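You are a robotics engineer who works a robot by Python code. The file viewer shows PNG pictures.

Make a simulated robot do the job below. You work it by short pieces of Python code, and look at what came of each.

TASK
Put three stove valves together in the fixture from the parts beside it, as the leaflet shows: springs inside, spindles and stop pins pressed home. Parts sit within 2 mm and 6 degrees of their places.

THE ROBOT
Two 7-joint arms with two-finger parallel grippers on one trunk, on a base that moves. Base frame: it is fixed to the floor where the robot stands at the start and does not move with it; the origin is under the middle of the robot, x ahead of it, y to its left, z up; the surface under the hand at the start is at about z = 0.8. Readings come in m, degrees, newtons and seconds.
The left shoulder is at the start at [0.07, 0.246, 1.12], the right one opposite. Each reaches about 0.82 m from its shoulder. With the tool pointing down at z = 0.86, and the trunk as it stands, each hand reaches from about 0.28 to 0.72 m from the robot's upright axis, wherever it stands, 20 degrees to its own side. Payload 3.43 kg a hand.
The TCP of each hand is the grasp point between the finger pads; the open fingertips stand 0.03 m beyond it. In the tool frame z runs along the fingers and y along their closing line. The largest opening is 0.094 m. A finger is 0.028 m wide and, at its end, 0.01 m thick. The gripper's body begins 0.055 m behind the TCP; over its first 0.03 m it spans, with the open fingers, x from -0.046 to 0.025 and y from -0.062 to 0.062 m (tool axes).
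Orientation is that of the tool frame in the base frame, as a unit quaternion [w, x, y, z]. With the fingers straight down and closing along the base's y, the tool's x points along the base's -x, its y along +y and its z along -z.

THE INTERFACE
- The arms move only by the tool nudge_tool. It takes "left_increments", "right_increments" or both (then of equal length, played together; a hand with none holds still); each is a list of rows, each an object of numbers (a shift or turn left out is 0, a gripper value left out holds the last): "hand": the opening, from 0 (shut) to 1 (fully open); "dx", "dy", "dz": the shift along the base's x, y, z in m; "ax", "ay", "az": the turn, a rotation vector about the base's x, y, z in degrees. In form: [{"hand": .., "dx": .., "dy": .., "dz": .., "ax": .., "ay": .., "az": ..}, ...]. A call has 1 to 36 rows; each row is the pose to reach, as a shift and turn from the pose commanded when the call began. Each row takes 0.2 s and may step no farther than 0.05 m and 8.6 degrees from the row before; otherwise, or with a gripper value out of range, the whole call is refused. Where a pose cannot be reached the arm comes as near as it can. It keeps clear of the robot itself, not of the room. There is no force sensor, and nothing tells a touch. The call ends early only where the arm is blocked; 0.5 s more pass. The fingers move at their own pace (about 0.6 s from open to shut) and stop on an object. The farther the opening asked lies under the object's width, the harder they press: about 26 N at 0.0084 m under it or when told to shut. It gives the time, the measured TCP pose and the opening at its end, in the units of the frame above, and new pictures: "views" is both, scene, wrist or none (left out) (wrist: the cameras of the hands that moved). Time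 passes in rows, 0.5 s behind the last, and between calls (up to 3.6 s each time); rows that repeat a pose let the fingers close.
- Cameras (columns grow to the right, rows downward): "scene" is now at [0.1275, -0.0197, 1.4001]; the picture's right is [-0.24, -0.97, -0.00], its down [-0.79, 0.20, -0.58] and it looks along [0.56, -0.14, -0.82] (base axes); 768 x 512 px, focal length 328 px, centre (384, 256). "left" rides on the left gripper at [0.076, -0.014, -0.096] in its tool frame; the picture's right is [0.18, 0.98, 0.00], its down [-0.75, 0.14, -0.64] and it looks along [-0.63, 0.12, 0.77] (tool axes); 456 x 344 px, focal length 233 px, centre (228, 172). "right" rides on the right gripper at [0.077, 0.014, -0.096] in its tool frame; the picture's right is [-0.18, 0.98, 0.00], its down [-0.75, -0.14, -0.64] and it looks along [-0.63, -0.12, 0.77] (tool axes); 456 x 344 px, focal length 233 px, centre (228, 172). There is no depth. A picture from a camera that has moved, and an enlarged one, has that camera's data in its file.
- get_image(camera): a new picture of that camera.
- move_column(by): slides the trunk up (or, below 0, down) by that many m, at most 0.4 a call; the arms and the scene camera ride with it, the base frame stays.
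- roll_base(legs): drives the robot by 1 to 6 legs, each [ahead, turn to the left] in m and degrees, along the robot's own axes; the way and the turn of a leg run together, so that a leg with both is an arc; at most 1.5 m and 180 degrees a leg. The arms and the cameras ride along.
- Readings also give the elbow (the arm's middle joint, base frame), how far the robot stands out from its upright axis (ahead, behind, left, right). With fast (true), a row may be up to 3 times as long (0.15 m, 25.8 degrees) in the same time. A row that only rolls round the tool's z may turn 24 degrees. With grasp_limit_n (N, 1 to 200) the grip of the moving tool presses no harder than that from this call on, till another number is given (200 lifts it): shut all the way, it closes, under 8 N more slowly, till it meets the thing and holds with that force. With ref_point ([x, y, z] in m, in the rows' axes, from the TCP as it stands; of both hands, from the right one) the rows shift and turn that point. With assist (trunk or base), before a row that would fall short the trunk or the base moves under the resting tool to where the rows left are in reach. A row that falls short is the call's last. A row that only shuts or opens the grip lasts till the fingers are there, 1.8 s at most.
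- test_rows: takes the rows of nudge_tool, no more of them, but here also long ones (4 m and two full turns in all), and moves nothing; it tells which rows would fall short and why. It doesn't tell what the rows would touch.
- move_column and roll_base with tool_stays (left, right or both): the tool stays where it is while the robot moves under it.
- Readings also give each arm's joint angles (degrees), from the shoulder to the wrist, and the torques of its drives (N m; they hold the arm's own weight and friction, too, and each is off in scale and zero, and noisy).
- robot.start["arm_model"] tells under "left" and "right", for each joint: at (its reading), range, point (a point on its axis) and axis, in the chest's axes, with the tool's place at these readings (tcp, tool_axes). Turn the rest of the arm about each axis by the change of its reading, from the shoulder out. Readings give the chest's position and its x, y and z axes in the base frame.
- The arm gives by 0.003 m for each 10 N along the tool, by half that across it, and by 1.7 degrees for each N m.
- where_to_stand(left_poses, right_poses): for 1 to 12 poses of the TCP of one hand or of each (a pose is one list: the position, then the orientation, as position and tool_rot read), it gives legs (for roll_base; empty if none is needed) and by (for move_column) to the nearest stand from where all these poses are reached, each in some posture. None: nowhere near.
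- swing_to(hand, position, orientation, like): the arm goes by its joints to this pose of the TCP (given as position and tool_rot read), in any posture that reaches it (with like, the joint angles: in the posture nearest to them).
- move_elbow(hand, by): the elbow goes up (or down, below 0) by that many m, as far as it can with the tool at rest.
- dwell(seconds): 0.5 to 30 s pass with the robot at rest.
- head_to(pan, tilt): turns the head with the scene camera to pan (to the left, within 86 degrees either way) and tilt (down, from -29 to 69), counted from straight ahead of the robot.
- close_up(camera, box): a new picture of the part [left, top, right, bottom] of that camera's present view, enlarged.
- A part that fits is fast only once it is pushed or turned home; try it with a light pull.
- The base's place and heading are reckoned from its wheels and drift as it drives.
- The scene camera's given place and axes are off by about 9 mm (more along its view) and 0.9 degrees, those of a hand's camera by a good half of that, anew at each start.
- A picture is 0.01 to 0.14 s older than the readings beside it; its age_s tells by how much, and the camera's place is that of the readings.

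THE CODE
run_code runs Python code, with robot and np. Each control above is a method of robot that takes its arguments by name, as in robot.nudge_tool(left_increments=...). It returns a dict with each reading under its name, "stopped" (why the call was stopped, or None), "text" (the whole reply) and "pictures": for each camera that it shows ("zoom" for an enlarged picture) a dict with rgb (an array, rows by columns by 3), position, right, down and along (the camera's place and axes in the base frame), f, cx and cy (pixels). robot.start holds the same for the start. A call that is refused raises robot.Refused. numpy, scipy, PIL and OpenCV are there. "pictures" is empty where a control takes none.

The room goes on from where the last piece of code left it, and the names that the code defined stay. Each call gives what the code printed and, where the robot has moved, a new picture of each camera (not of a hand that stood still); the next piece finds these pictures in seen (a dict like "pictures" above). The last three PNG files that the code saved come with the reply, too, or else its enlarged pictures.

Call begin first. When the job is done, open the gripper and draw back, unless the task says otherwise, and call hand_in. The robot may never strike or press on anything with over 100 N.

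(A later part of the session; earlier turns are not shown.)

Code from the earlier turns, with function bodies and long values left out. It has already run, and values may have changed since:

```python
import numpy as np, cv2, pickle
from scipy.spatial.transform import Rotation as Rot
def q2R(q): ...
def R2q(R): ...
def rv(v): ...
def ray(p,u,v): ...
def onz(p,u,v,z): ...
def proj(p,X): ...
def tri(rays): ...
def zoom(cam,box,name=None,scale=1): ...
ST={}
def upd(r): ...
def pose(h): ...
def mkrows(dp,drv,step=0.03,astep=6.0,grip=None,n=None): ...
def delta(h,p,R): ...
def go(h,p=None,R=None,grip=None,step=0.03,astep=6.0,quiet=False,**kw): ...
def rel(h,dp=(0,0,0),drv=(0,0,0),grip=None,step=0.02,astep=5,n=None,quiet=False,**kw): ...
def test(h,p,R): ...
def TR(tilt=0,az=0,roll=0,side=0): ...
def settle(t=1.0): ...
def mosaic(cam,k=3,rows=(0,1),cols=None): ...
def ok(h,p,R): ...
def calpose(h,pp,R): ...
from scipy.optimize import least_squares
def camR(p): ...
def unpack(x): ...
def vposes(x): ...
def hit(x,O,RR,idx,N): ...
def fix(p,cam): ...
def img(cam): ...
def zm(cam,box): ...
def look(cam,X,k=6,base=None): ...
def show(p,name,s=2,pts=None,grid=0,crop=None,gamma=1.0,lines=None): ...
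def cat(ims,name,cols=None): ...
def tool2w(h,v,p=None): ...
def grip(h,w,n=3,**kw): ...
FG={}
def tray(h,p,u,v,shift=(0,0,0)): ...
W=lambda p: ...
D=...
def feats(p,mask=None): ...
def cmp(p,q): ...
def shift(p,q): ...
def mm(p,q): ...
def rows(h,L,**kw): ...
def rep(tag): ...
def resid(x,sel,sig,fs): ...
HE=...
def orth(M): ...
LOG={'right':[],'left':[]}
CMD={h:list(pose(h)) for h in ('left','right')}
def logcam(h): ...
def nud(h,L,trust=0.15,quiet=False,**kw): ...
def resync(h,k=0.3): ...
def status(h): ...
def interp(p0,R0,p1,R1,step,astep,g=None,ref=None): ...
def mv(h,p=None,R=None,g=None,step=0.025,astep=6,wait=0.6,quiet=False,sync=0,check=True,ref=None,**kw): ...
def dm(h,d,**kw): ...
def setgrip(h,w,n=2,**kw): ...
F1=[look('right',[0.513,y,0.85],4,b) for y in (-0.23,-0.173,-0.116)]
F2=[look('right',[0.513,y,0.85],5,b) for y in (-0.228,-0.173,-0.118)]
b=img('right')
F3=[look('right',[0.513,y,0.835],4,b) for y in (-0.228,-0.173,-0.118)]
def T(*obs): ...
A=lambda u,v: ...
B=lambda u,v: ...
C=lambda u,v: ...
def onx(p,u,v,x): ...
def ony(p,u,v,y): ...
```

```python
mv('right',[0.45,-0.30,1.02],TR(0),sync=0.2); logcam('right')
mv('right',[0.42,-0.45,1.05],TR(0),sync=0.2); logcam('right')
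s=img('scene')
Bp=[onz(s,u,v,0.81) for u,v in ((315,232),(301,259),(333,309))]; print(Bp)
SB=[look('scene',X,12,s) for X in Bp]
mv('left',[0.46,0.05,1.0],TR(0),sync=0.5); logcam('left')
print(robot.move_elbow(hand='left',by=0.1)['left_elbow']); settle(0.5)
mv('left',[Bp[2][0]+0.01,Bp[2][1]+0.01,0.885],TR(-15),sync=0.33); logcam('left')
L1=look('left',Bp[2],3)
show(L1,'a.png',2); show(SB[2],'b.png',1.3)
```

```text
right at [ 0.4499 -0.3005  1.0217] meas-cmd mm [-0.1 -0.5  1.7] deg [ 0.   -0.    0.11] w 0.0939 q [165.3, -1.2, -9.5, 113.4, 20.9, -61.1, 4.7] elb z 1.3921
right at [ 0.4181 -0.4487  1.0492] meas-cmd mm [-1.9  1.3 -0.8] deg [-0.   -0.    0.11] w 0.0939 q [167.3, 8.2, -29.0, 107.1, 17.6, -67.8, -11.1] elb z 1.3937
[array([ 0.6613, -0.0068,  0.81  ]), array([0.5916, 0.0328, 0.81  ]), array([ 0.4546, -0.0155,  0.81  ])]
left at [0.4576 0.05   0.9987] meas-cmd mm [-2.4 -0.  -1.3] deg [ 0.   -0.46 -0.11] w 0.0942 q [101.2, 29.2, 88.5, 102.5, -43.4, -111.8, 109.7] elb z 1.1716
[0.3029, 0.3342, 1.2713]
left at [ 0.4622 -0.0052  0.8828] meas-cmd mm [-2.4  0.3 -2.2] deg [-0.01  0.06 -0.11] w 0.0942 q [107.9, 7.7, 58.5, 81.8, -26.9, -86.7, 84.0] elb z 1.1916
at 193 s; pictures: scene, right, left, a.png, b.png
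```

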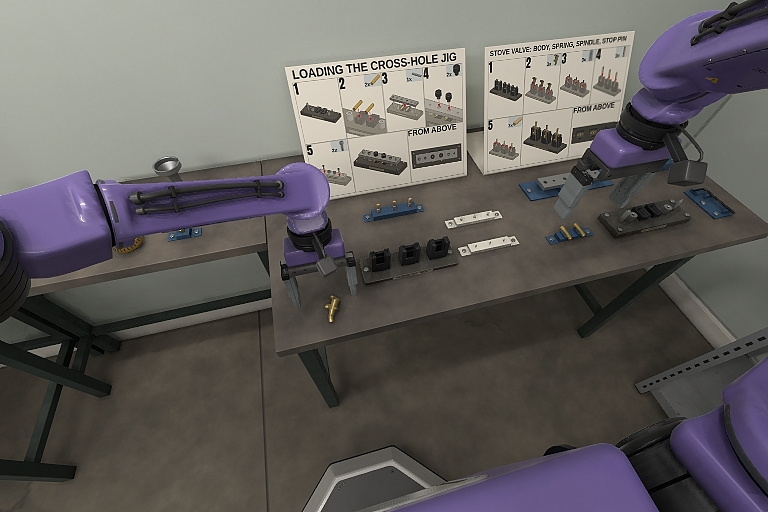

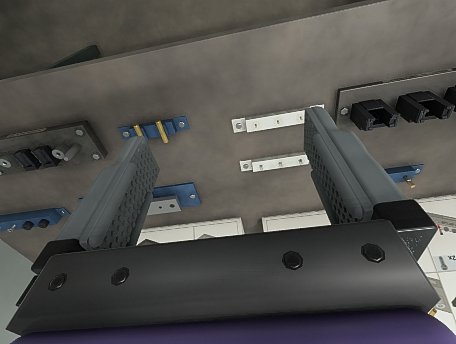

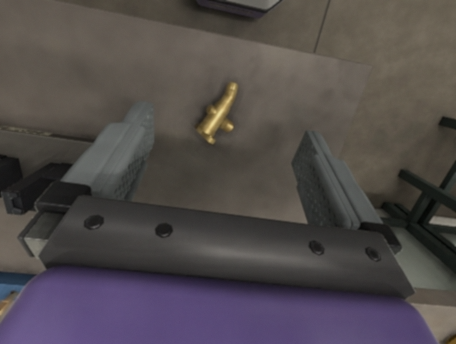

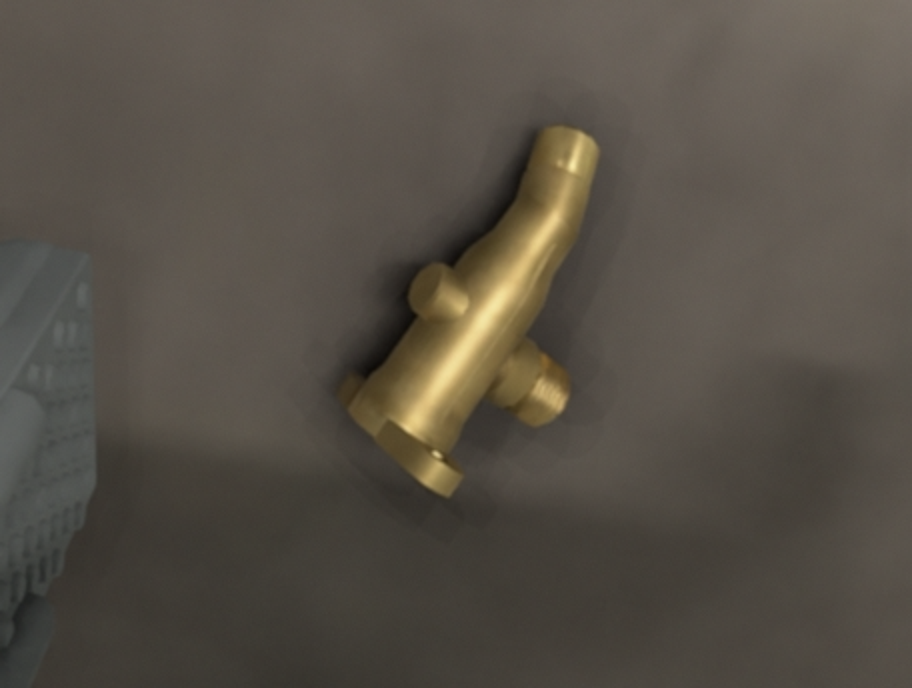

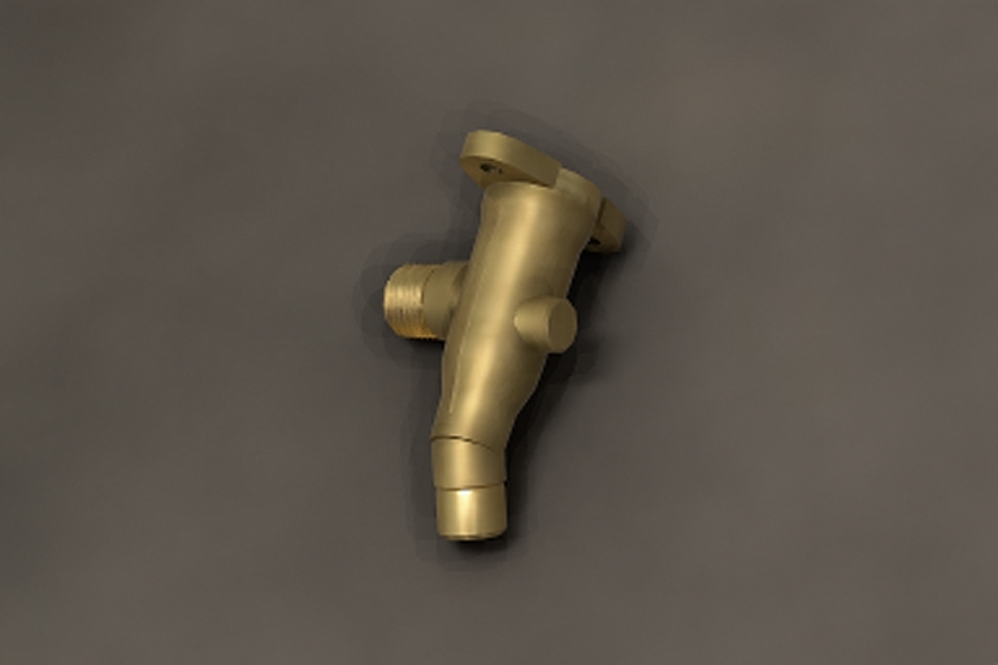

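```python
mv('left',[0.455,0.0,0.89],TR(-5,70),sync=0.25); logcam('left')
mv('left',[0.462,-0.02,0.862],TR(-0,70),sync=0.2); logcam('left')
L2=look('left',Bp[2],3)
mv('left',[0.462,0.0,0.90],TR(0,0),sync=0.2); logcam('left')
mv('left',[0.468,-0.01,0.87],TR(0,-110),sync=0.2); logcam('left')
L3=look('left',Bp[2],3)
show(L2,'a.png',2); show(L3,'b.png',2); print(L2['position'],L3['position'])
```

```text
left at [ 0.4547 -0.0013  0.8905] meas-cmd mm [-0.3 -1.3  0.5] deg [-0.14 -0.2   0.03] w 0.0942 q [126.1, 4.4, 43.8, 98.0, -30.0, -55.4, 144.8] elb z 1.275
left at [ 0.4636 -0.0206  0.8606] meas-cmd mm [ 1.6 -0.6 -1.4] deg [-0.25 -0.04 -0.11] w 0.0942 q [122.9, -4.4, 41.8, 91.3, -30.0, -56.1, 147.5] elb z 1.2593
left at [ 0.463  -0.0021  0.899 ] meas-cmd mm [ 1.  -2.1 -1. ] deg [-0.    0.   -0.11] w 0.0942 q [117.0, 10.1, 55.7, 95.3, -42.4, -72.5, 90.0] elb z 1.2352
left at [ 0.4686 -0.0105  0.8694] meas-cmd mm [ 0.6 -0.5 -0.6] deg [ 0.04 -0.25  0.05] w 0.0942 q [97.4, 15.0, 72.4, 92.1, -57.4, -88.4, -9.0] elb z 1.1495
[ 0.451  -0.0973  0.9607] [0.4806 0.0667 0.9689]
at 207 s; pictures: scene, left, a.png, b.png
```

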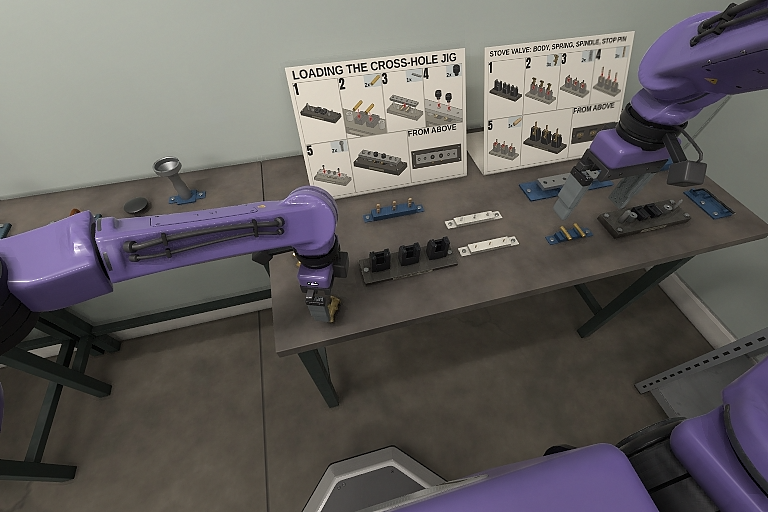

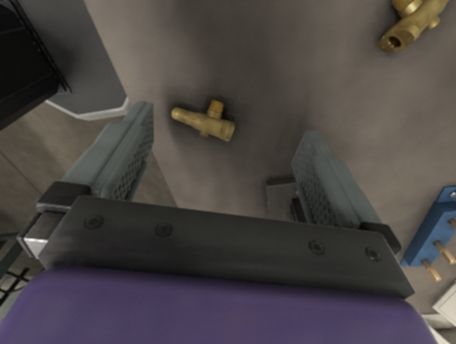

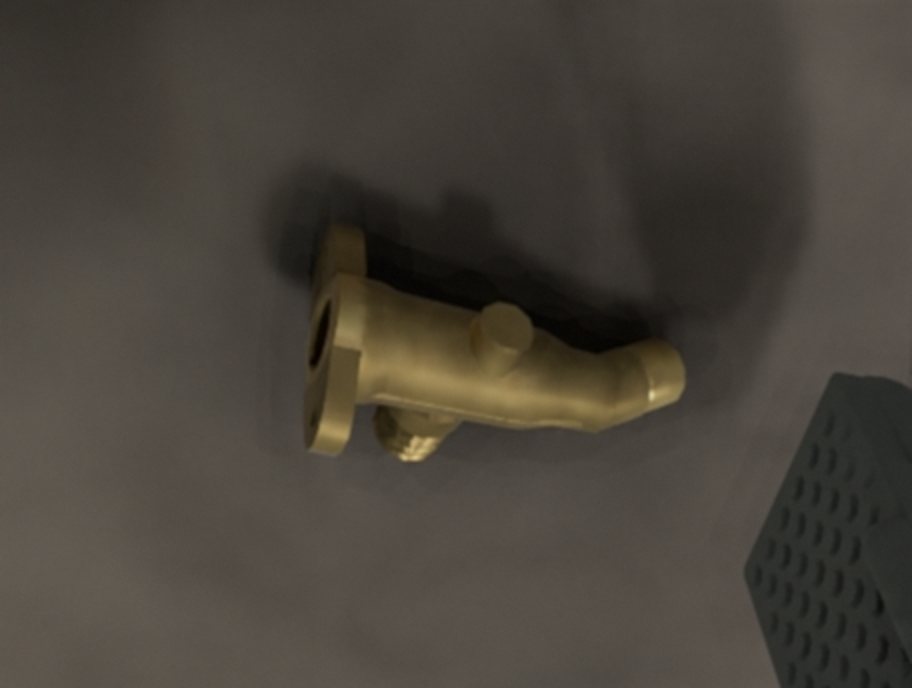

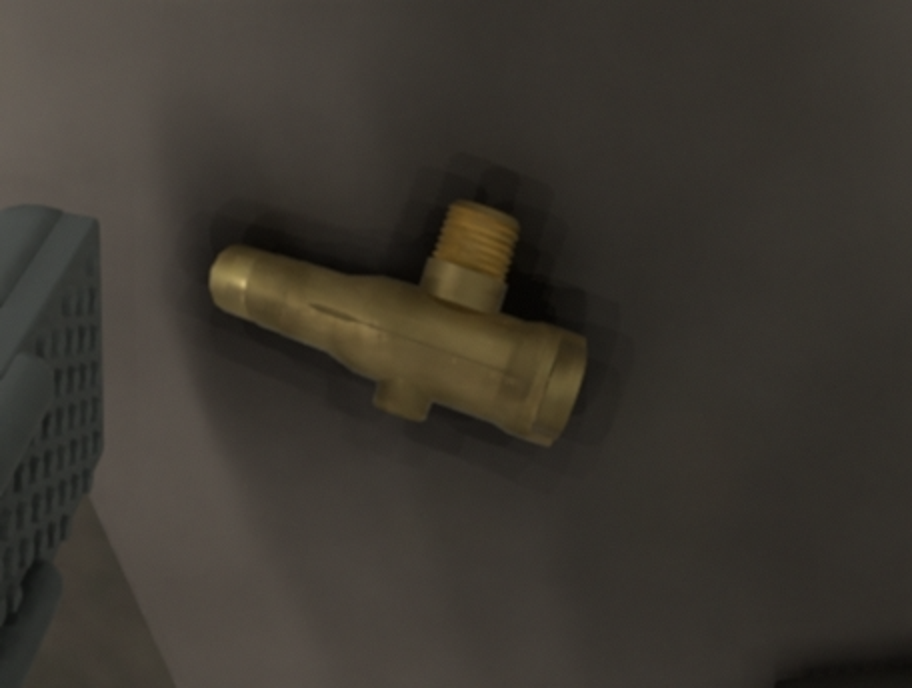

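```python
a=lambda u,v:(L1,2,u,v); b=lambda u,v:(L2,2,u,v); c=lambda u,v:(L3,2,u,v); s_=lambda u,v:(SB[2],1.3,u,v)
PT={}
for n,o in dict(boss=(a(431,291),b(505,328),c(398,413),s_(563,326)),bore=(b(321,335),c(573,392)),earU=(a(455,485),b(323,450),s_(474,143)),earL=(a(345,385),b(345,228),s_(617,235)),
   inlet=(a(548,402),b(403,435),c(485,208)),outlet=(a(569,138),b(675,368),c(217,273),s_(472,533))).items():
    PT[n],res=T(*o); print(n,PT[n],res)
Xb=PT['inlet']-PT['boss']; Yb=PT['earU']-PT['earL']; print(np.linalg.norm(Yb))
Yb/=np.linalg.norm(Yb)
Zb=np.cross(Xb,Yb); print(Zb/np.linalg.norm(Zb))
# plane of barrel from side view
o,d=ray(L3,573/2,392/2); o2,d2=ray(L3,350/2,325/2); n=np.cross(d,d2); n/=np.linalg.norm(n)
o,d=ray(L2,321/2,335/2); o2,d2=ray(L2,590/2,391/2); n2=np.cross(d,d2); n2/=np.linalg.norm(n2)
Zb=np.cross(n,n2); Zb/=np.linalg.norm(Zb); Zb*=np.sign(Zb[0]); print(Zb, Zb@Yb)
Yb-=Zb*(Zb@Yb); Yb/=np.linalg.norm(Yb); Xb=np.cross(Yb,Zb); print(Xb,Yb)
Rb=np.c_[Xb,Yb,Zb]
for n in PT: print(n,Rb.T@(PT[n]-PT['bore'])*1000)
```

```text
boss [ 0.4478 -0.021   0.8179] [1.6  0.85 1.69 2.9 ]
bore [ 0.4691 -0.0218  0.8151] [0.56 0.56]
earU [ 0.4695 -0.0155  0.83  ] [2.75 0.72 2.18]
earL [ 0.4647 -0.031   0.8078] [2.14 0.65 1.64]
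inlet [ 0.4619 -0.001   0.8049] [0.58 1.21 0.92]
outlet [ 0.4278 -0.0054  0.8064] [1.01 0.57 2.72 3.08]
0.027470617920486204
[ 0.8546 -0.4929  0.163 ]
[ 0.9015 -0.4226  0.0939] -0.007917992475946775
[ 0.394   0.7111 -0.5823] [0.1793 0.5619 0.8075]
boss [ -9.4445  -1.1006 -19.2504]
bore [0. 0. 0.]
earU [-3.9564 15.6359 -0.9799]
earL [ -3.9564 -11.8339  -0.7624]
inlet [ 17.9298   2.1814 -16.282 ]
outlet [  0.4566  -5.2566 -45.0047]
at 207 s; pictures: none, as the robot has not moved
```

```python
mv('left',[0.44,-0.005,0.89],TR(0,-25),g=0.036,sync=0.15); logcam('left')
mv('left',[0.4348,-0.0057,0.852],sync=0.15); logcam('left')
def pads(h,w=None,p=None):
    w=(ST[h+'_width'] if w is None else w)/2
    return [[tool2w(h,[x,s*w,z],p) for x,z in ((0.0132,0.01),(0.0132,0.0305),(-0.0132,0.0305),(-0.0132,0.01))] for s in (-1,1)]
q=look('left',tool2w('left',[-0.005,0,0.035]),2.5)
low=[[X+[0,0,-0.0185] for X in L] for L in pads('left')]
show(q,'a.png',2,lines=pads('left')+low)
```

```text
left at [ 0.4398 -0.0068  0.8897] meas-cmd mm [-0.2 -1.8 -0.3] deg [ 0.29 -0.3   0.04] w 0.0359 q [113.4, 12.2, 59.8, 99.7, -48.6, -74.7, 72.5] elb z 1.2224
left at [ 0.4352 -0.0058  0.8519] meas-cmd mm [ 0.4 -0.1 -0.1] deg [ 0.16 -0.12  0.04] w 0.0359 q [109.7, 10.8, 57.7, 99.5, -53.8, -70.8, 73.3] elb z 1.1984
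at 213 s; pictures: scene, left, a.png
```

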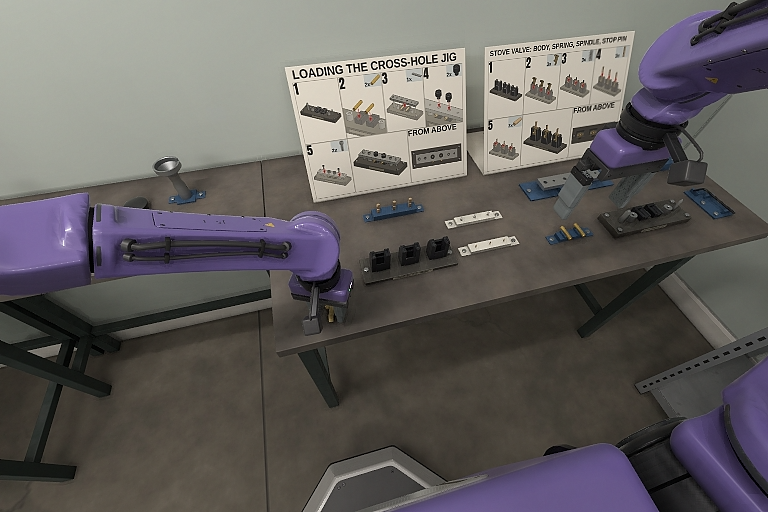

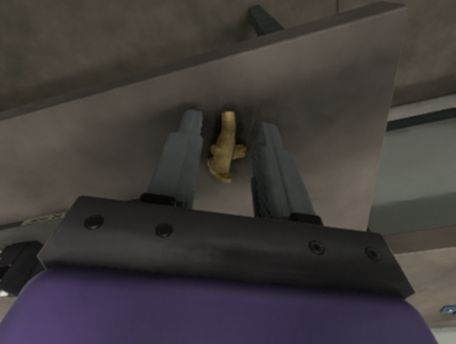

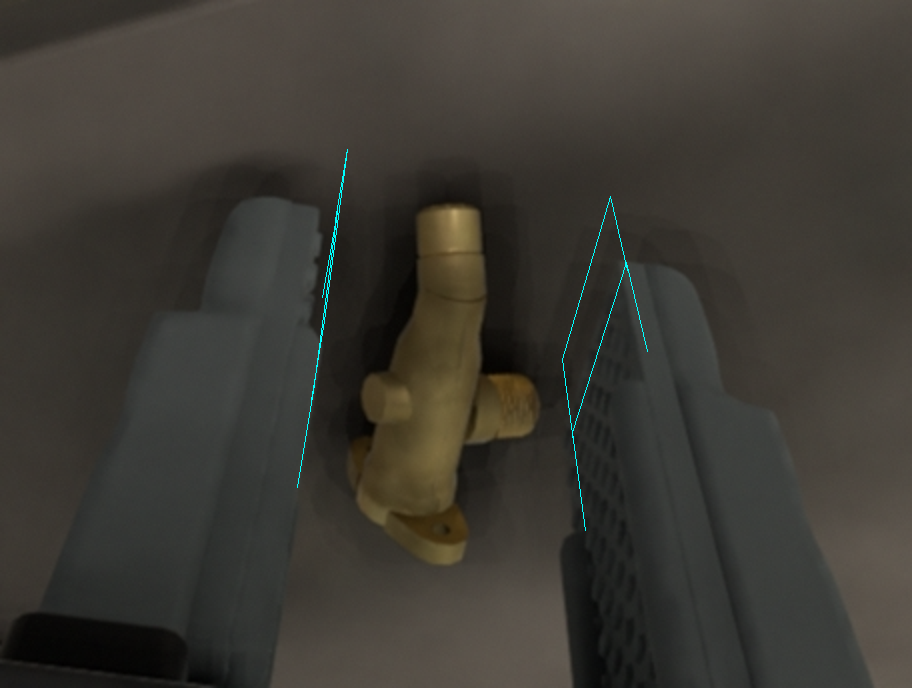

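```python
mv('left',[0.4348,-0.0057,0.8345],step=0.006)
print(setgrip('left',0.0,n=3,grasp_limit_n=25)); settle(0.6); print(ST['left_width'])
q0=look('left',tool2w('left',[-0.005,0,0.025]),3)
mv('left',[0.4348,-0.0057,0.88],step=0.012)
q=look('left',tool2w('left',[-0.005,0,0.025]),3)
cat([show(q0,None,1.5),show(q,None,1.5)],'a.png')
```

```text
left at [ 0.4341 -0.0064  0.8335] meas-cmd mm [-0.7 -0.7 -1. ] deg [ 0.22 -0.24  0.03] w 0.0359 q [108.1, 9.9, 56.2, 98.8, -55.9, -68.6, 73.1] elb z 1.1936
0.0119
0.0119
left at [ 0.435  -0.006   0.8807] meas-cmd mm [ 0.2 -0.3  0.7] deg [ 0.13 -0.1  -0.08] w 0.0119 q [112.4, 11.8, 59.2, 100.3, -50.4, -73.4, 73.2] elb z 1.2177
at 218 s; pictures: scene, left, a.png
```

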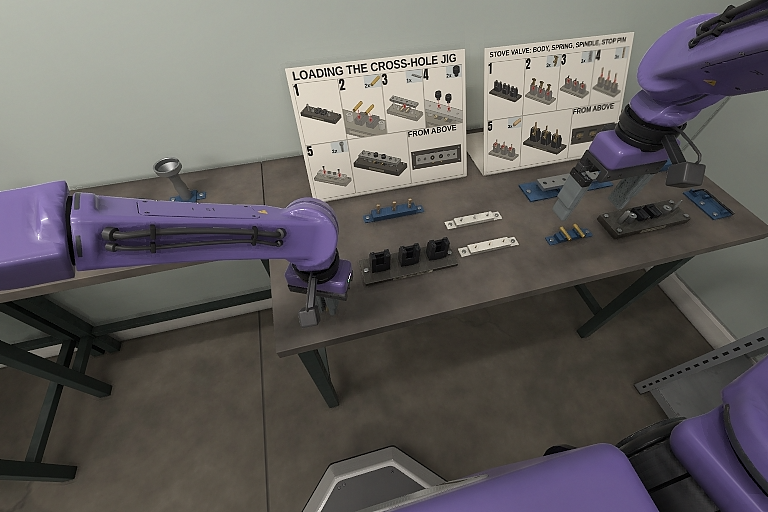

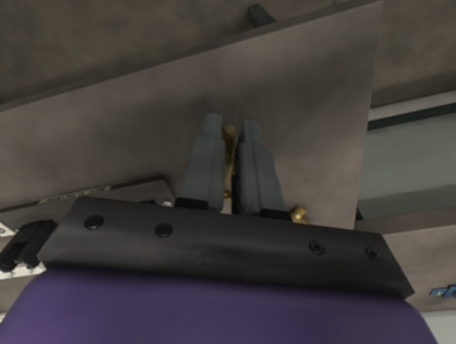

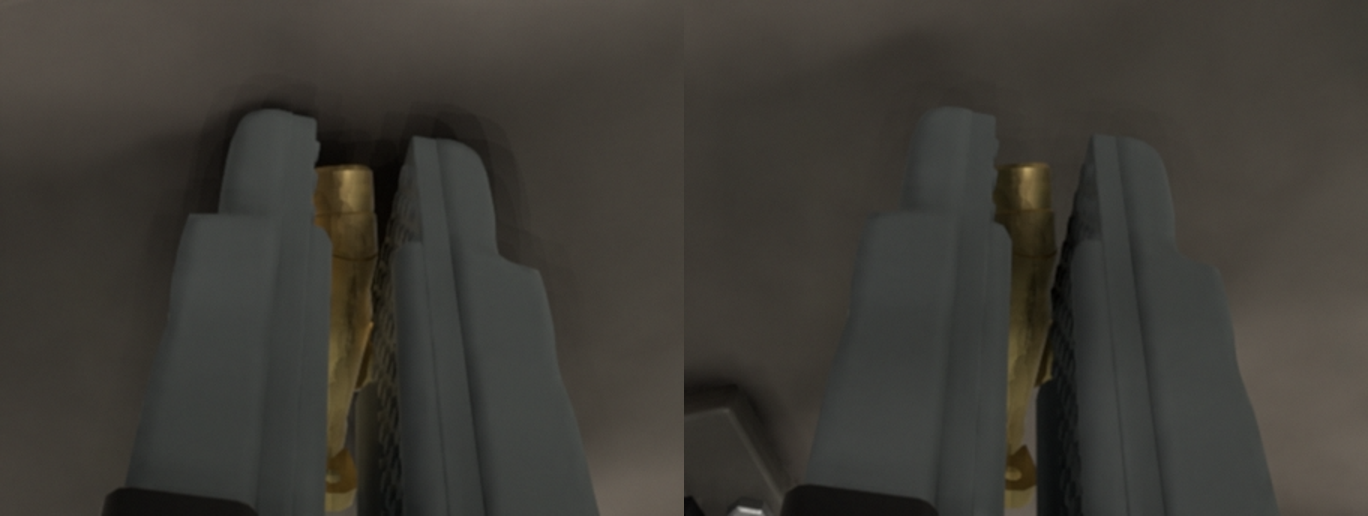

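```python
def Rzx(z,x):
    z=np.array(z,float); z/=np.linalg.norm(z); x=np.array(x,float); x-=z*(x@z); x/=np.linalg.norm(x); return np.c_[x,np.cross(z,x),z]
mv('left',[0.435,0.0,0.98],sync=0.1)
RH=Rzx([0.3,-1,0],[0,0,-1])
print(test('left',[0.44,-0.08,0.98],RH))
mv('left',[0.44,-0.08,0.98],RH,astep=5)
q=look('scene',tool2w('left',[-0.015,0,0.02]),8); show(q,'a.png',1.3)
```

```text
left at [ 0.435  -0.0003  0.9788] meas-cmd mm [ 0.  -0.3 -1.2] deg [ 0.11 -0.21  0.03] w 0.0119 q [122.7, 15.8, 64.6, 101.3, -36.4, -84.4, 72.9] elb z 1.2639
every row is in reach
left at [ 0.4394 -0.0803  0.9798] meas-cmd mm [-0.6 -0.3 -0.2] deg [-0.05  0.34  0.1 ] w 0.0119 q [55.1, 41.5, 101.0, 118.2, -165.0, -1.2, 47.2] elb z 0.9903
at 225 s; pictures: scene, left, a.png
```

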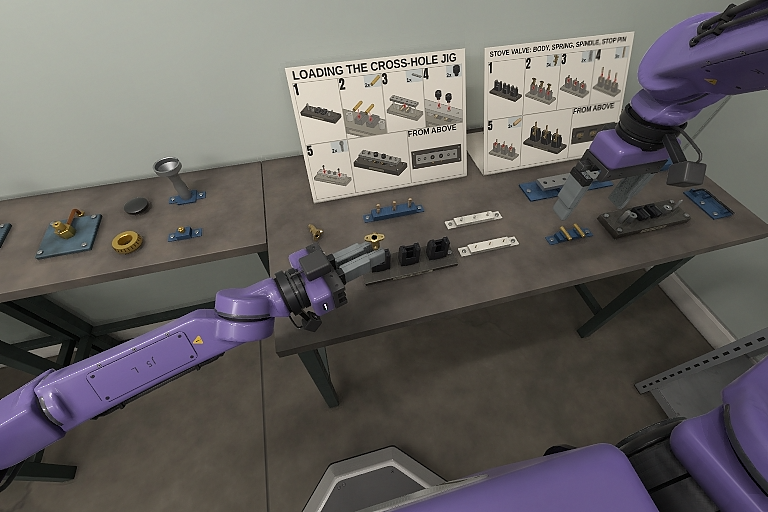

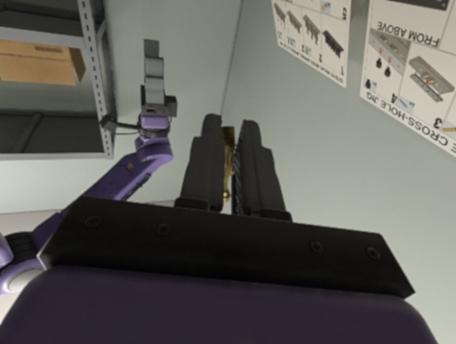

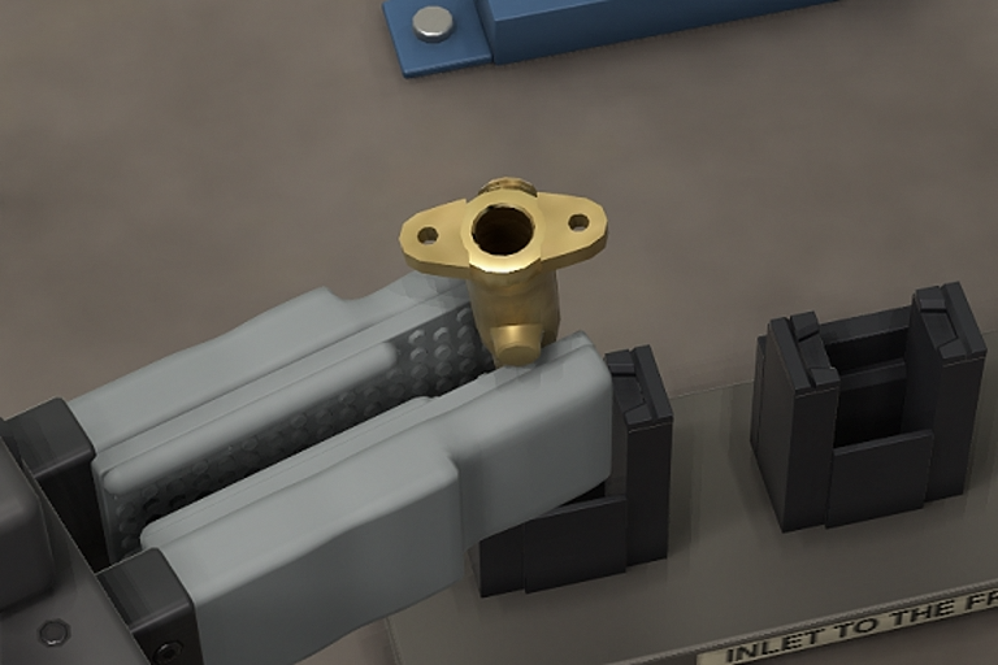

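```python
Fl=tool2w('left',[-0.038,0,0.018]); print(Fl)
SF=q
mv('right',[0.44,-0.25,1.10],TR(0,0),sync=0.1)
mv('right',Fl+[0,0,0.065],TR(0,0),g=0.04,sync=0.1); logcam('right')
H1=look('right',Fl,6)
mv('right',Fl+[0,0,0.065],TR(0,80),sync=0.1); logcam('right')
H2=look('right',Fl,6)
show(H1,'a.png',2); show(H2,'b.png',2)
```

```text
[ 0.4448 -0.0975  1.0178]
Traceback (most recent call last):
  File "code36", line 4, in <module>
    mv('right',[0.44,-0.25,1.10],TR(0,0),sync=0.1)
    ~~^^^^^^^^^^^^^^^^^^^^^^^^^^^^^^^^^^^^^^^^^^^^
  File "code27", line 47, in mv
    if 'every row' not in t: raise RuntimeError(t)
                             ^^^^^^^^^^^^^^^^^^^^^
RuntimeError: right hand would fall short: row 1 (row 1: the arm would meet the robot's body; short by 0.045 m and 0.0 degrees; another posture of the arm reaches the last pose; with assist the robot looks for a place from which the rows are in reach)
at 225 s; pictures: scene
```

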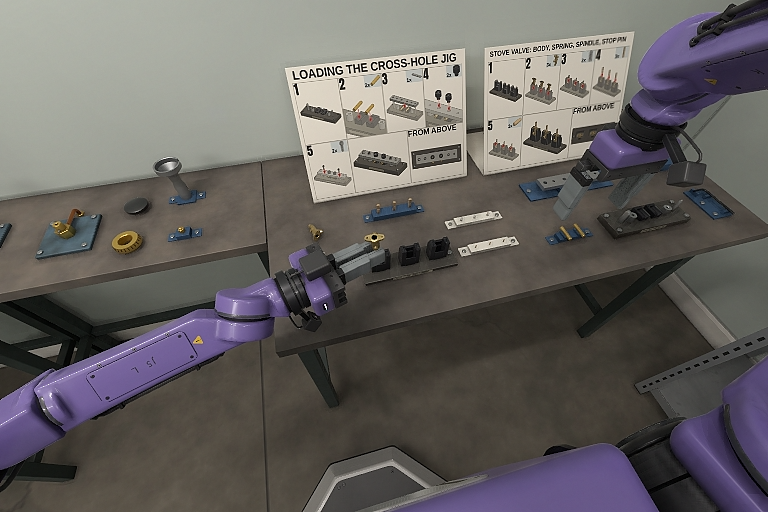

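```python
r=upd(robot.move_elbow(hand='right',by=-0.08)); settle(0.5); status('right'); print(ST['right_elbow'])
mv('right',[0.45,-0.25,1.085],TR(0,0),sync=0.1)
mv('right',Fl+[0,0,0.06],TR(0,0),g=0.04,sync=0.1); logcam('right')
H1=look('right',Fl,6)
show(H1,'a.png',2)
mv('right',Fl+[0,0,0.06],TR(0,80),sync=0.1); logcam('right')
H2=look('right',Fl,6)
show(H2,'b.png',2)
```

```text
right at [ 0.4178 -0.4491  1.048 ] meas-cmd mm [-1.8  0.6 -1.8] deg [-0.   -0.    0.09] w 0.0939 q [146.4, -17.1, -51.4, 107.1, 62.0, -79.8, -37.4] elb z 1.3449
[0.2414, -0.1821, 1.3449]
!! None ["right hand out of reach, approached as far as the arm can: row 9 (row 9: the arm would meet the robot's body; short by 0.007 m and 0.0 degrees)"]
Traceback (most recent call last):
  File "code37", line 3, in <module>
    mv('right',[0.45,-0.25,1.085],TR(0,0),sync=0.1)
    ~~^^^^^^^^^^^^^^^^^^^^^^^^^^^^^^^^^^^^^^^^^^^^^
  File "code27", line 48, in mv
    for i in range(0,len(L),36): r=nud(h,L[i:i+36],**kw)
                                   ~~~^^^^^^^^^^^^^^^^^^
  File "code27", line 25, in nud
    raise RuntimeError('stopped/short')
RuntimeError: stopped/short
at 230 s; pictures: scene, right, left
```

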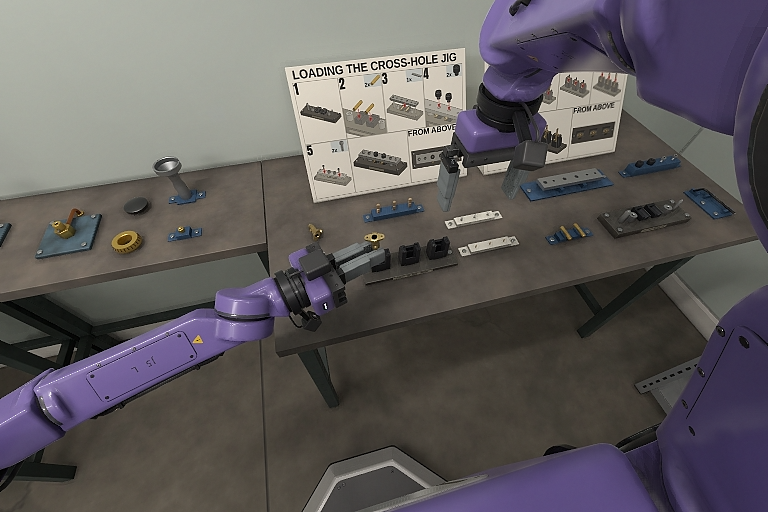

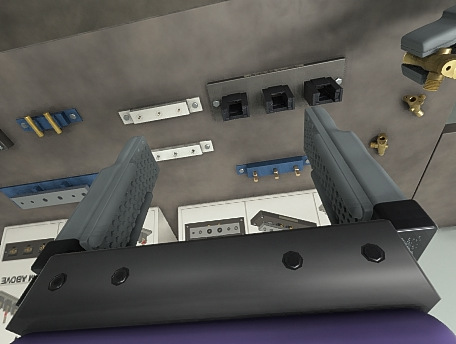

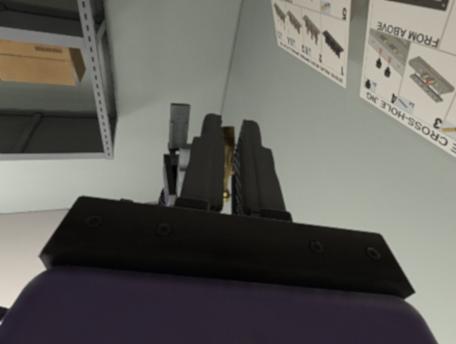

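```python
AM=robot.start['arm_model']
def fk(h,q):
    m=AM[h]; R=np.eye(3); t=np.zeros(3); pts=[]
    for i in range(7):
        a=np.array(m['axis'][i]); a=a/np.linalg.norm(a); p=np.array(m['point'][i])
        pts.append(R@p+t)
        Ri=Rot.from_rotvec(a*np.radians(q[i]-m['at'][i])).as_matrix()
        t=t+R@(p-Ri@p); R=R@Ri
    c=np.array(ST['chest position'])
    return R@np.array(m['tcp'])+t+c, R@orth(np.array(m['tool_axes']).T), np.array(pts)+c
def ik(h,p,R,q0,elb=None,w=0.02):
    lo,hi=np.array(AM[h]['range']).T
    def f(q):
        P,Rt,pts=fk(h,q)
        e=[(P-p)*1000,np.degrees(Rot.from_matrix(Rt@R.T).as_rotvec())*5]
        e.append((pts[3]-elb)*10 if elb is not None else (q-q0)*w)
        return np.concatenate(e)
    s=least_squares(f,np.clip(q0,lo+1,hi-1),bounds=(lo,hi)); P,Rt,pts=fk(h,s.x)
    return s.x.round(1),round(float(np.linalg.norm(s.fun[:6])),2),pts[3]
for h in ('left','right'):
    P,R,pts=fk(h,ST[h+'_joint angles']); print(P-pose(h)[0],np.degrees(Rot.from_matrix(R@pose(h)[1].T).as_rotvec()),pts[3],ST[h+'_elbow'])
status('right')
for e in ([0.2,-0.3,1.4],[0.2,-0.45,1.3],[0.25,-0.5,1.2]):
    print(ik('right',np.array([0.45,-0.25,1.06]),TR(0),np.array([140,40,-40,110,0,-80,0.]),np.array(e)))
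    print('  ',ik('right',Fl+[0,0,0.03],TR(0,80),np.array([140,40,-40,110,0,-80,0.]),np.array(e)))
    print('  ',ik('right',np.array([0.5255,-0.193,0.888]),TR(0,-90),np.array([140,40,-40,110,0,-80,0.]),np.array(e)))
    print('  ',ik('right',np.array([0.5255,-0.193,0.888]),TR(0,90),np.array([140,40,-40,110,0,-80,0.]),np.array(e)))
```

```text
[-0.0003  0.0004 -0.0002] [-0.0676  0.0376  0.2252] [0.2666 0.4162 0.9893] [0.2684, 0.4158, 0.99]
[-0.0008  0.0003 -0.0002] [ 0.0061  0.0582 -0.0493] [ 0.1474 -0.1594  1.386 ] [0.1473, -0.1589, 1.3866]
right at [ 0.4491 -0.2573  1.0843] meas-cmd mm [0. 0. 0.] deg [0. 0. 0.] w 0.0939 q [169.7, -18.8, -13.2, 109.7, 44.5, -77.8, 1.9] elb z 1.3866
(array([169.4,  11.7,   5.9, 111.4,   4.9, -70.3,  30.6]), 0.01, array([ 0.1509, -0.3018,  1.3933]))
   (array([157.2,  11.2,  33.1, 106.9,  -4.3, -72.2, -19.6]), 0.0, array([ 0.2037, -0.2868,  1.3745]))
   (array([135.8,   5.9,  13. ,  96.5,  -6.9, -49.3, 123.3]), 0.01, array([ 0.2914, -0.2692,  1.3064]))
   (array([135.8,   5.9,  13. ,  96.5,  -6.9, -49.3, -56.7]), 0.01, array([ 0.2915, -0.2692,  1.3064]))
(array([153.4,  48. ,  36.8, 111.4, -25.7, -95.2,  69.6]), 0.0, array([ 0.1836, -0.4494,  1.2941]))
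   (array([135.1,  31.3,  59.4, 106.9, -26.9, -92.6,   8.8]), 0.01, array([ 0.2643, -0.375 ,  1.2933]))
   (array([122.8,  31.2,  39.5,  96.5, -42.6, -68.9, 153.5]), 0.02, array([ 0.2984, -0.3801,  1.2398]))
   (array([122.8,  31.2,  39.5,  96.5, -42.6, -68.9, -26.5]), 0.02, array([ 0.2984, -0.3801,  1.2397]))
(array([ 116.2,   61.3,   81.6,  111.4,  -30.3, -123. ,   93.2]), 0.0, array([ 0.2195, -0.4862,  1.1885]))
   (array([ 112. ,   37.5,   85. ,  106.9,  -33.3, -113.9,   26.7]), 0.01, array([ 0.3002, -0.3992,  1.2099]))
   (array([105.8,  42.2,  63.3,  96.5, -54.4, -87. , 165.5]), 0.01, array([ 0.2968, -0.4211,  1.1698]))
   (array([105.8,  42.2,  63.4,  96.5, -54.4, -87. , -14.5]), 0.01, array([ 0.2969, -0.421 ,  1.1698]))
at 230 s; pictures: none, as the robot has not moved
```

```python
def swing(h,p,R,like,dry=False):
    q0=np.array(ST[h+'_joint angles']); q1=np.array(like)
    path=np.array([fk(h,q0+(q1-q0)*t)[0] for t in np.linspace(0,1,11)])
    print('path box',path.min(0),path.max(0))
    if dry: return
    r=upd(robot.swing_to(hand=h,position=[float(a) for a in p],orientation=R2q(R),like=[float(a) for a in like]))
    if r['stopped']: print('!!',r['stopped'])
    CMD[h]=[np.array(p,float),R]; settle(0.6); status(h)
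pp=np.array([0.45,-0.30,1.08])
q,e,el=ik('right',pp,TR(0),np.array([150,40,30,110,-20,-90,60.]),np.array([0.2,-0.46,1.3])); print(q,e,el)
swing('right',pp,TR(0),q)
mv('right',Fl+[0,0,0.06],TR(0,0),g=0.04); logcam('right')
H1=look('right',Fl,6)
show(H1,'a.png',2)
mv('right',Fl+[0,0,0.06],TR(0,80)); logcam('right')
H2=look('right',Fl,6)
show(H2,'b.png',2)
```

```text
[ 160.3   51.8   30.2  108.9  -23.4 -100.6   64.6] 0.0 [ 0.1582 -0.4646  1.2904]
path box [ 0.4109 -0.2999  1.0523] [ 0.4499 -0.2492  1.0841]
right at [ 0.4503 -0.3001  1.0804] meas-cmd mm [ 0.3 -0.1  0.4] deg [ 0.   -0.11  0.  ] w 0.0939 q [159.6, 52.7, 31.4, 109.1, -23.9, -101.4, 65.6] elb z 1.2883
right at [ 0.4437 -0.0983  1.0764] meas-cmd mm [-1.1 -0.8 -1.4] deg [ 0.   -0.11  0.  ] w 0.0396 q [148.8, 24.1, 47.3, 105.3, -15.3, -86.3, 77.5] elb z 1.3418
right at [ 0.4435 -0.098   1.0774] meas-cmd mm [-1.3 -0.5 -0.4] deg [0.09 0.07 0.1 ] w 0.0396 q [132.0, 33.5, 66.9, 104.8, -24.6, -101.7, 14.0] elb z 1.2825
at 241 s; pictures: scene, right, a.png, b.png
```

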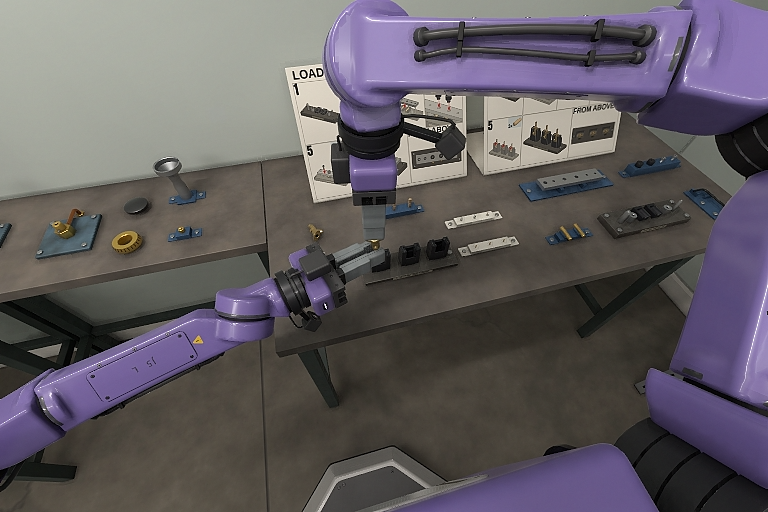

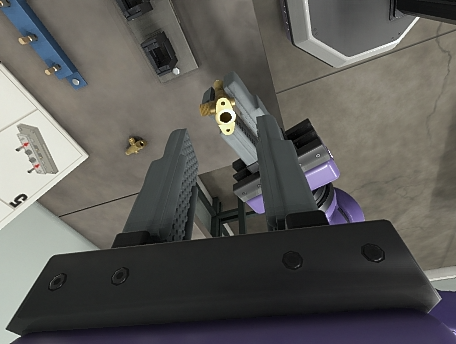

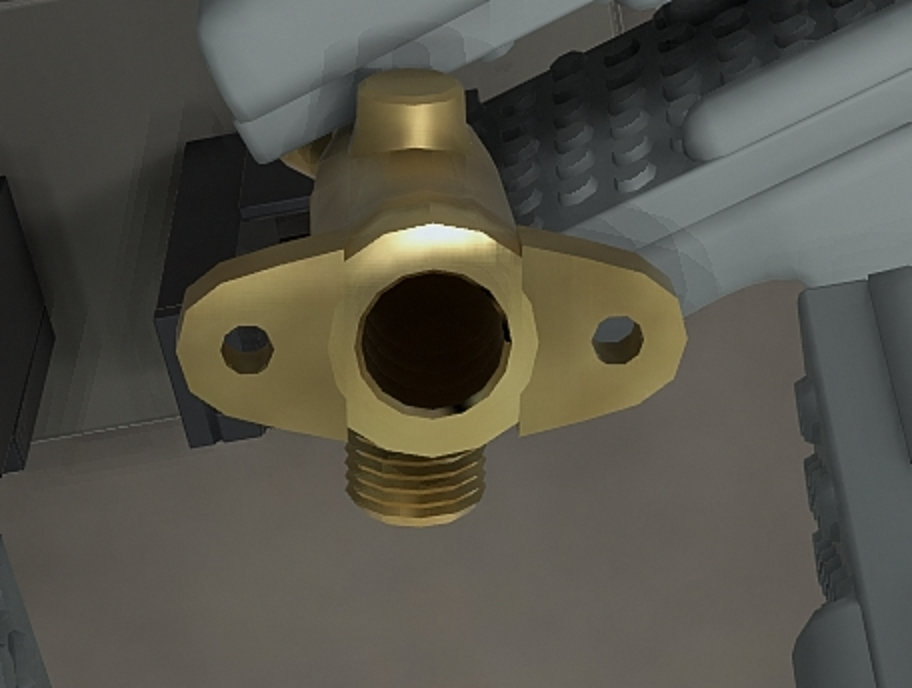

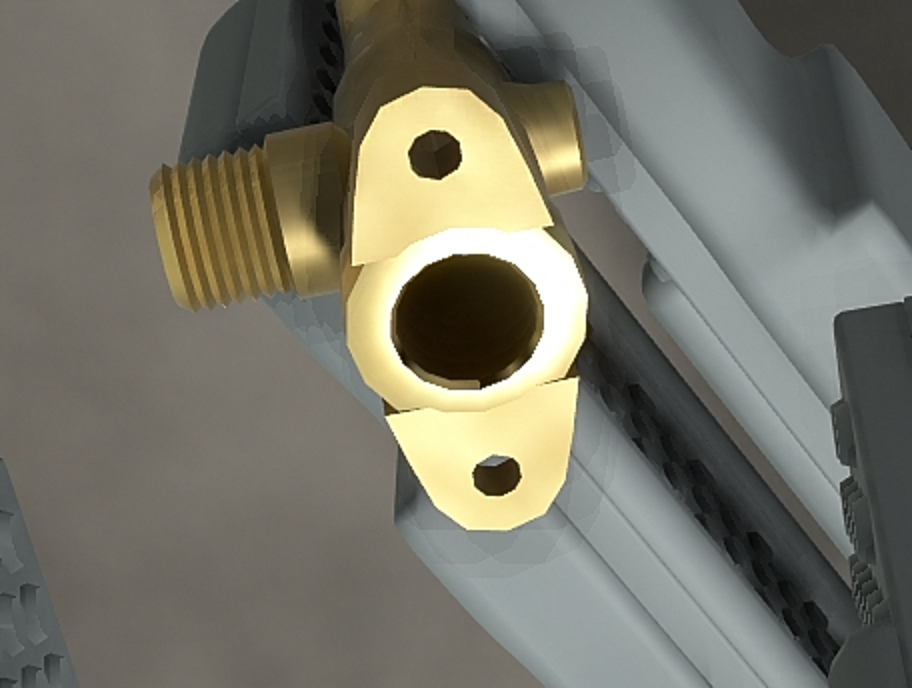

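```python
OB={'Em':((247,349),(435,154)),'Ep':((618,340),(497,476)),'bore':((434,343),(467,322)),'boss':((411,86),(574,135)),
'c1':((341,441),(352,265)),'c2':((522,436),(386,415)),'c3':((345,252),(553,225)),'c4':((520,248),(579,378)),'tipm':((178,352),(432,87)),'tipp':((687,338),(503,530))}
def trisets(pics,OB,s=2):
    n=len(pics)
    def f(t):
        t=t.reshape(n,3)*1e-3; out=[]
        for k,o in OB.items():
            rs=[(ray(p,uv[0]/s,uv[1]/s)[0]+t[i],ray(p,uv[0]/s,uv[1]/s)[1]) for i,(p,uv) in enumerate(zip(pics,o)) if uv is not None]
            X,_=tri(rs)
            for oo,d in rs: out+=list(np.cross(X-oo,d)*1000/0.12)
        return np.r_[out,t.ravel()*1000/0.6]
    t=least_squares(f,np.zeros(3*n)).x.reshape(n,3)*1e-3; P={}
    for k,o in OB.items():
        P[k],res=tri([(ray(p,uv[0]/s,uv[1]/s)[0]+t[i],ray(p,uv[0]/s,uv[1]/s)[1]) for i,(p,uv) in enumerate(zip(pics,o)) if uv is not None])
        print(k,P[k],np.round(np.array(res)*1000,2))
    print('t',t*1000); return P
P=trisets([H1,H2],OB)
Yb=P['Ep']-P['Em']; Yb/=np.linalg.norm(Yb)
Xb=P['c1']+P['c2']-P['c3']-P['c4']; Xb-=Yb*(Xb@Yb); Xb/=np.linalg.norm(Xb); Zb=np.cross(Xb,Yb); Rb=np.c_[Xb,Yb,Zb]; print(Rb)
for k in P: print(k,Rb.T@(P[k]-P['bore'])*1000)
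# inlet axis direction from H2 silhouette
def planen(p,a,b,s=2):
    n=np.cross(ray(p,a[0]/s,a[1]/s)[1],ray(p,b[0]/s,b[1]/s)[1]); return n/np.linalg.norm(n)
n=planen(H2,(170,238),(345,207)); X2=np.cross(n,Yb); X2/=np.linalg.norm(X2); print(X2*np.sign(X2[0]))
```

```text
Em [ 0.4418 -0.1094  1.0196] [0.03 0.03]
Ep [ 0.4459 -0.0884  1.0181] [0. 0.]
bore [ 0.4439 -0.0989  1.0187] [0.04 0.04]
boss [ 0.4367 -0.0991  0.9986] [0.04 0.04]
c1 [ 0.4484 -0.1052  1.0203] [0.12 0.12]
c2 [ 0.4506 -0.0949  1.0189] [0.08 0.08]
c3 [ 0.4372 -0.1028  1.0188] [0.05 0.05]
c4 [ 0.439  -0.093   1.0183] [0.01 0.01]
tipm [ 0.4406 -0.1133  1.0205] [0.18 0.18]
tipp [ 0.4469 -0.0844  1.0174] [0.08 0.08]
t [[-0.3226 -0.2147  0.1181]
 [ 0.3226  0.2147 -0.1181]]
[[ 0.9788  0.192  -0.0714]
 [-0.1856  0.9787  0.0873]
 [ 0.0867 -0.0722  0.9936]]
Em [ -0.0062 -10.8122   0.1856]
Ep [-0.0062 10.6788  0.1856]
bore [0. 0. 0.]
boss [ -8.6882  -0.1251 -19.4875]
c1 [ 5.7221 -5.4801  0.712 ]
c2 [5.8458 5.1435 0.0544]
c3 [-5.7551 -5.1062  0.2251]
c4 [-5.8383  4.825   0.5412]
tipm [ -0.3821 -14.876    0.8421]
tipp [ 0.2049 14.8263 -0.1958]
[ 0.9809 -0.189   0.046 ]
at 241 s; pictures: none, as the robot has not moved
```

```python
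BM=dict(Em=(0,-10.75,0),Ep=(0,10.75,0),bore=(0,0,0),boss=(-9.5,0,-19.2),inlet=(18,0,-16.3))
def bodyfit(obs,R0,t0,prior=None,tsig=0.5):
    """obs: list of (pic,scale,{name:(u,v)})"""
    n=len(obs)
    def f(x):
        R=rv(x[:3])@R0; t=t0+x[3:6]*1e-3; out=[]
        for i,(p,s,D) in enumerate(obs):
            for k,uv in D.items():
                X=t+R@np.array(BM[k])*1e-3+x[6+3*i:9+3*i]*1e-3
                o,d=ray(p,uv[0]/s,uv[1]/s); sg=(0.12 if k in('Em','Ep','bore') else 0.3)*(2 if p['cam']=='scene' else 1)
                out+=list(np.cross(X-o,d)*1000/sg)
            out+=list(x[6+3*i:9+3*i]/(tsig if p['cam']!='scene' else 2))
        out+=list(x[:3]/20)+list(x[3:6]/20)
        return np.array(out)
    r=least_squares(f,np.zeros(6+3*n)); x=r.x
    print('fit cost',round(r.cost,1),'sd',np.sqrt(np.diag(np.linalg.inv(r.jac.T@r.jac)))[:6].round(2))
    return rv(x[:3])@R0,t0+x[3:6]*1e-3
Rb,tb=bodyfit([(H1,2,{k:OB[k][0] for k in('Em','Ep','bore','boss')}),(H2,2,{**{k:OB[k][1] for k in('Em','Ep','bore','boss')},'inlet':(170,240)})],Rb,P['bore']); print(Rb,tb)
Rg=Rzx(-Rb[:,2],-Rb[:,1])
mv('right',tb+Rb[:,2]*0.040,Rg,g=0.026,step=0.01); logcam('right')
def bodylines(R,t):
    a=np.linspace(0,2*np.pi,25); C=lambda c,r:[t+R@(np.array(c)+[r*np.cos(x),r*np.sin(x),0])*1e-3 for x in a]
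    return [C((0,0,0),4.5),C((0,10.75,0),1.4),C((0,-10.75,0),1.4)]
H3=look('right',tb,5); show(H3,'a.png',2,lines=bodylines(Rb,tb)+pads('right'))
print(np.mean([l[0] for l in LOG['right']],0)*1000,np.std([l[0] for l in LOG['right']],0)*1000,len(LOG['right']))
print(np.mean([l[0] for l in LOG['left']],0)*1000,len(LOG['left']))
```

```text
fit cost 7.1 sd [0.5  0.56 0.34 0.43 0.39 0.75]
[[ 0.9773  0.1933 -0.0865]
 [-0.1852  0.9782  0.0941]
 [ 0.1028 -0.076   0.9918]] [ 0.444  -0.0987  1.0182]
right at [ 0.44   -0.0953  1.0586] meas-cmd mm [-0.5 -0.3  0.7] deg [-0.06 -0.12  0.14] w 0.0256 q [133.7, 31.1, 64.6, 109.5, -31.7, -98.8, 18.7] elb z 1.2924
[ 76.8941  14.3578 -96.1415] [0.7322 0.7344 1.0658] 10
[ 76.0799 -14.749  -95.9777] 8
at 243 s; pictures: scene, right, a.png
```

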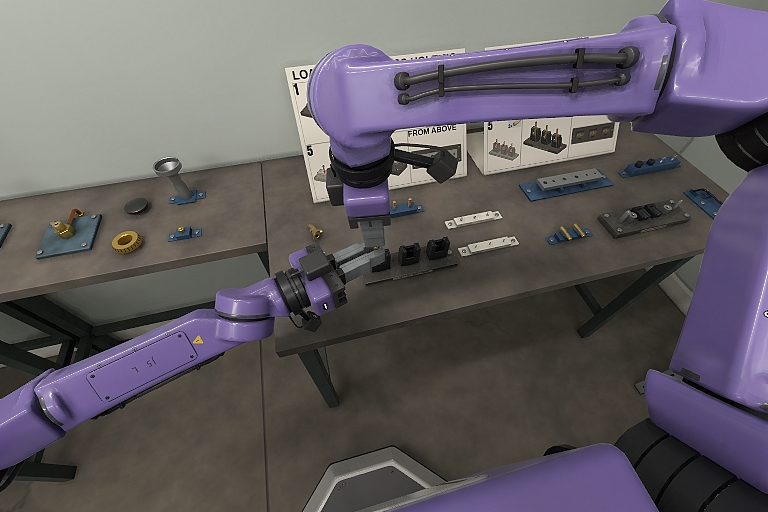

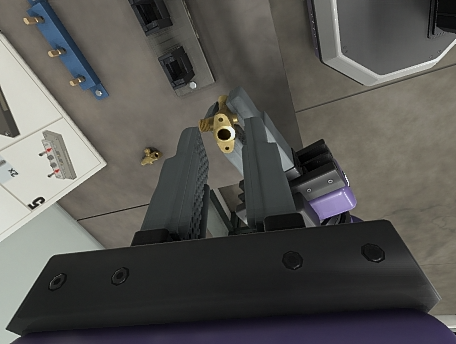

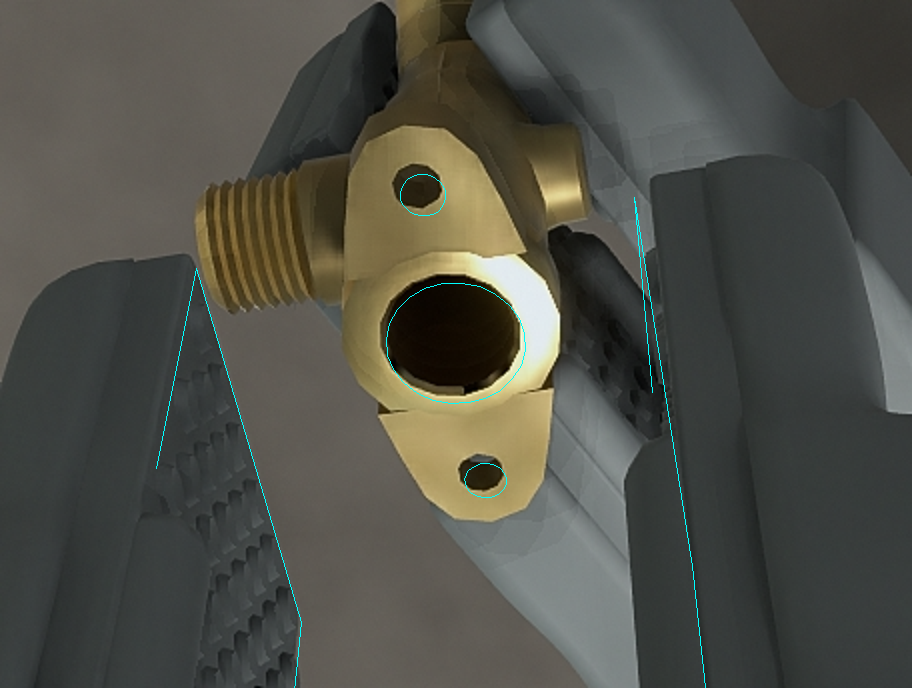

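```python
CT={}
for h in ('left','right'):
    Rr=orth(np.mean([l[1] for l in LOG[h]],0)); CT[h]=[np.mean([l[0] for l in LOG[h]],0)+Rr@HE[h][:3]*1e-3, Rr@rv(HE[h][3:])]
print(CT)
def intool(p,h=None):
    q=dict(p); t,R=CT[p['cam']]; q['position']=t; q['right'],q['down'],q['along']=R.T; return q
obs=[(a,-1) for a,b in D.values()]+[(b,1) for a,b in D.values()]+[((H3,188/2,254/2),-1),((H3,650/2,176/2),1)]
rs=[]
for (p,u,v),s in obs:
    o,d=ray(intool(p),u,v); X=np.array([0.0132,s*(p['widths']['right']/2+0.0007),0.0305]); rs.append((X,d))
o,d=ray(intool(FG[0.094][0]),408/1.5,325/1.5); rs.append((np.array([-0.0132,-0.04765,0.0305]),d))
X,res=tri(rs); print(X*1000,np.round(np.array(res)*1000,2))
```

```text
{'left': [array([ 0.0763, -0.0146, -0.0991]), array([[ 0.1838, -0.7541, -0.6305],
       [ 0.9829,  0.145 ,  0.1131],
       [ 0.0061, -0.6405,  0.7679]])], 'right': [array([ 0.0759,  0.0156, -0.0908]), array([[-0.1812, -0.7547, -0.6306],
       [ 0.9835, -0.1386, -0.1166],
       [ 0.0006, -0.6413,  0.7673]])]}
[ 75.9978  15.9153 -91.3132] [0.18 0.08 0.07 0.08 0.22 0.04 0.09 0.12 0.14 0.15 0.33]
at 243 s; pictures: none, as the robot has not moved
```

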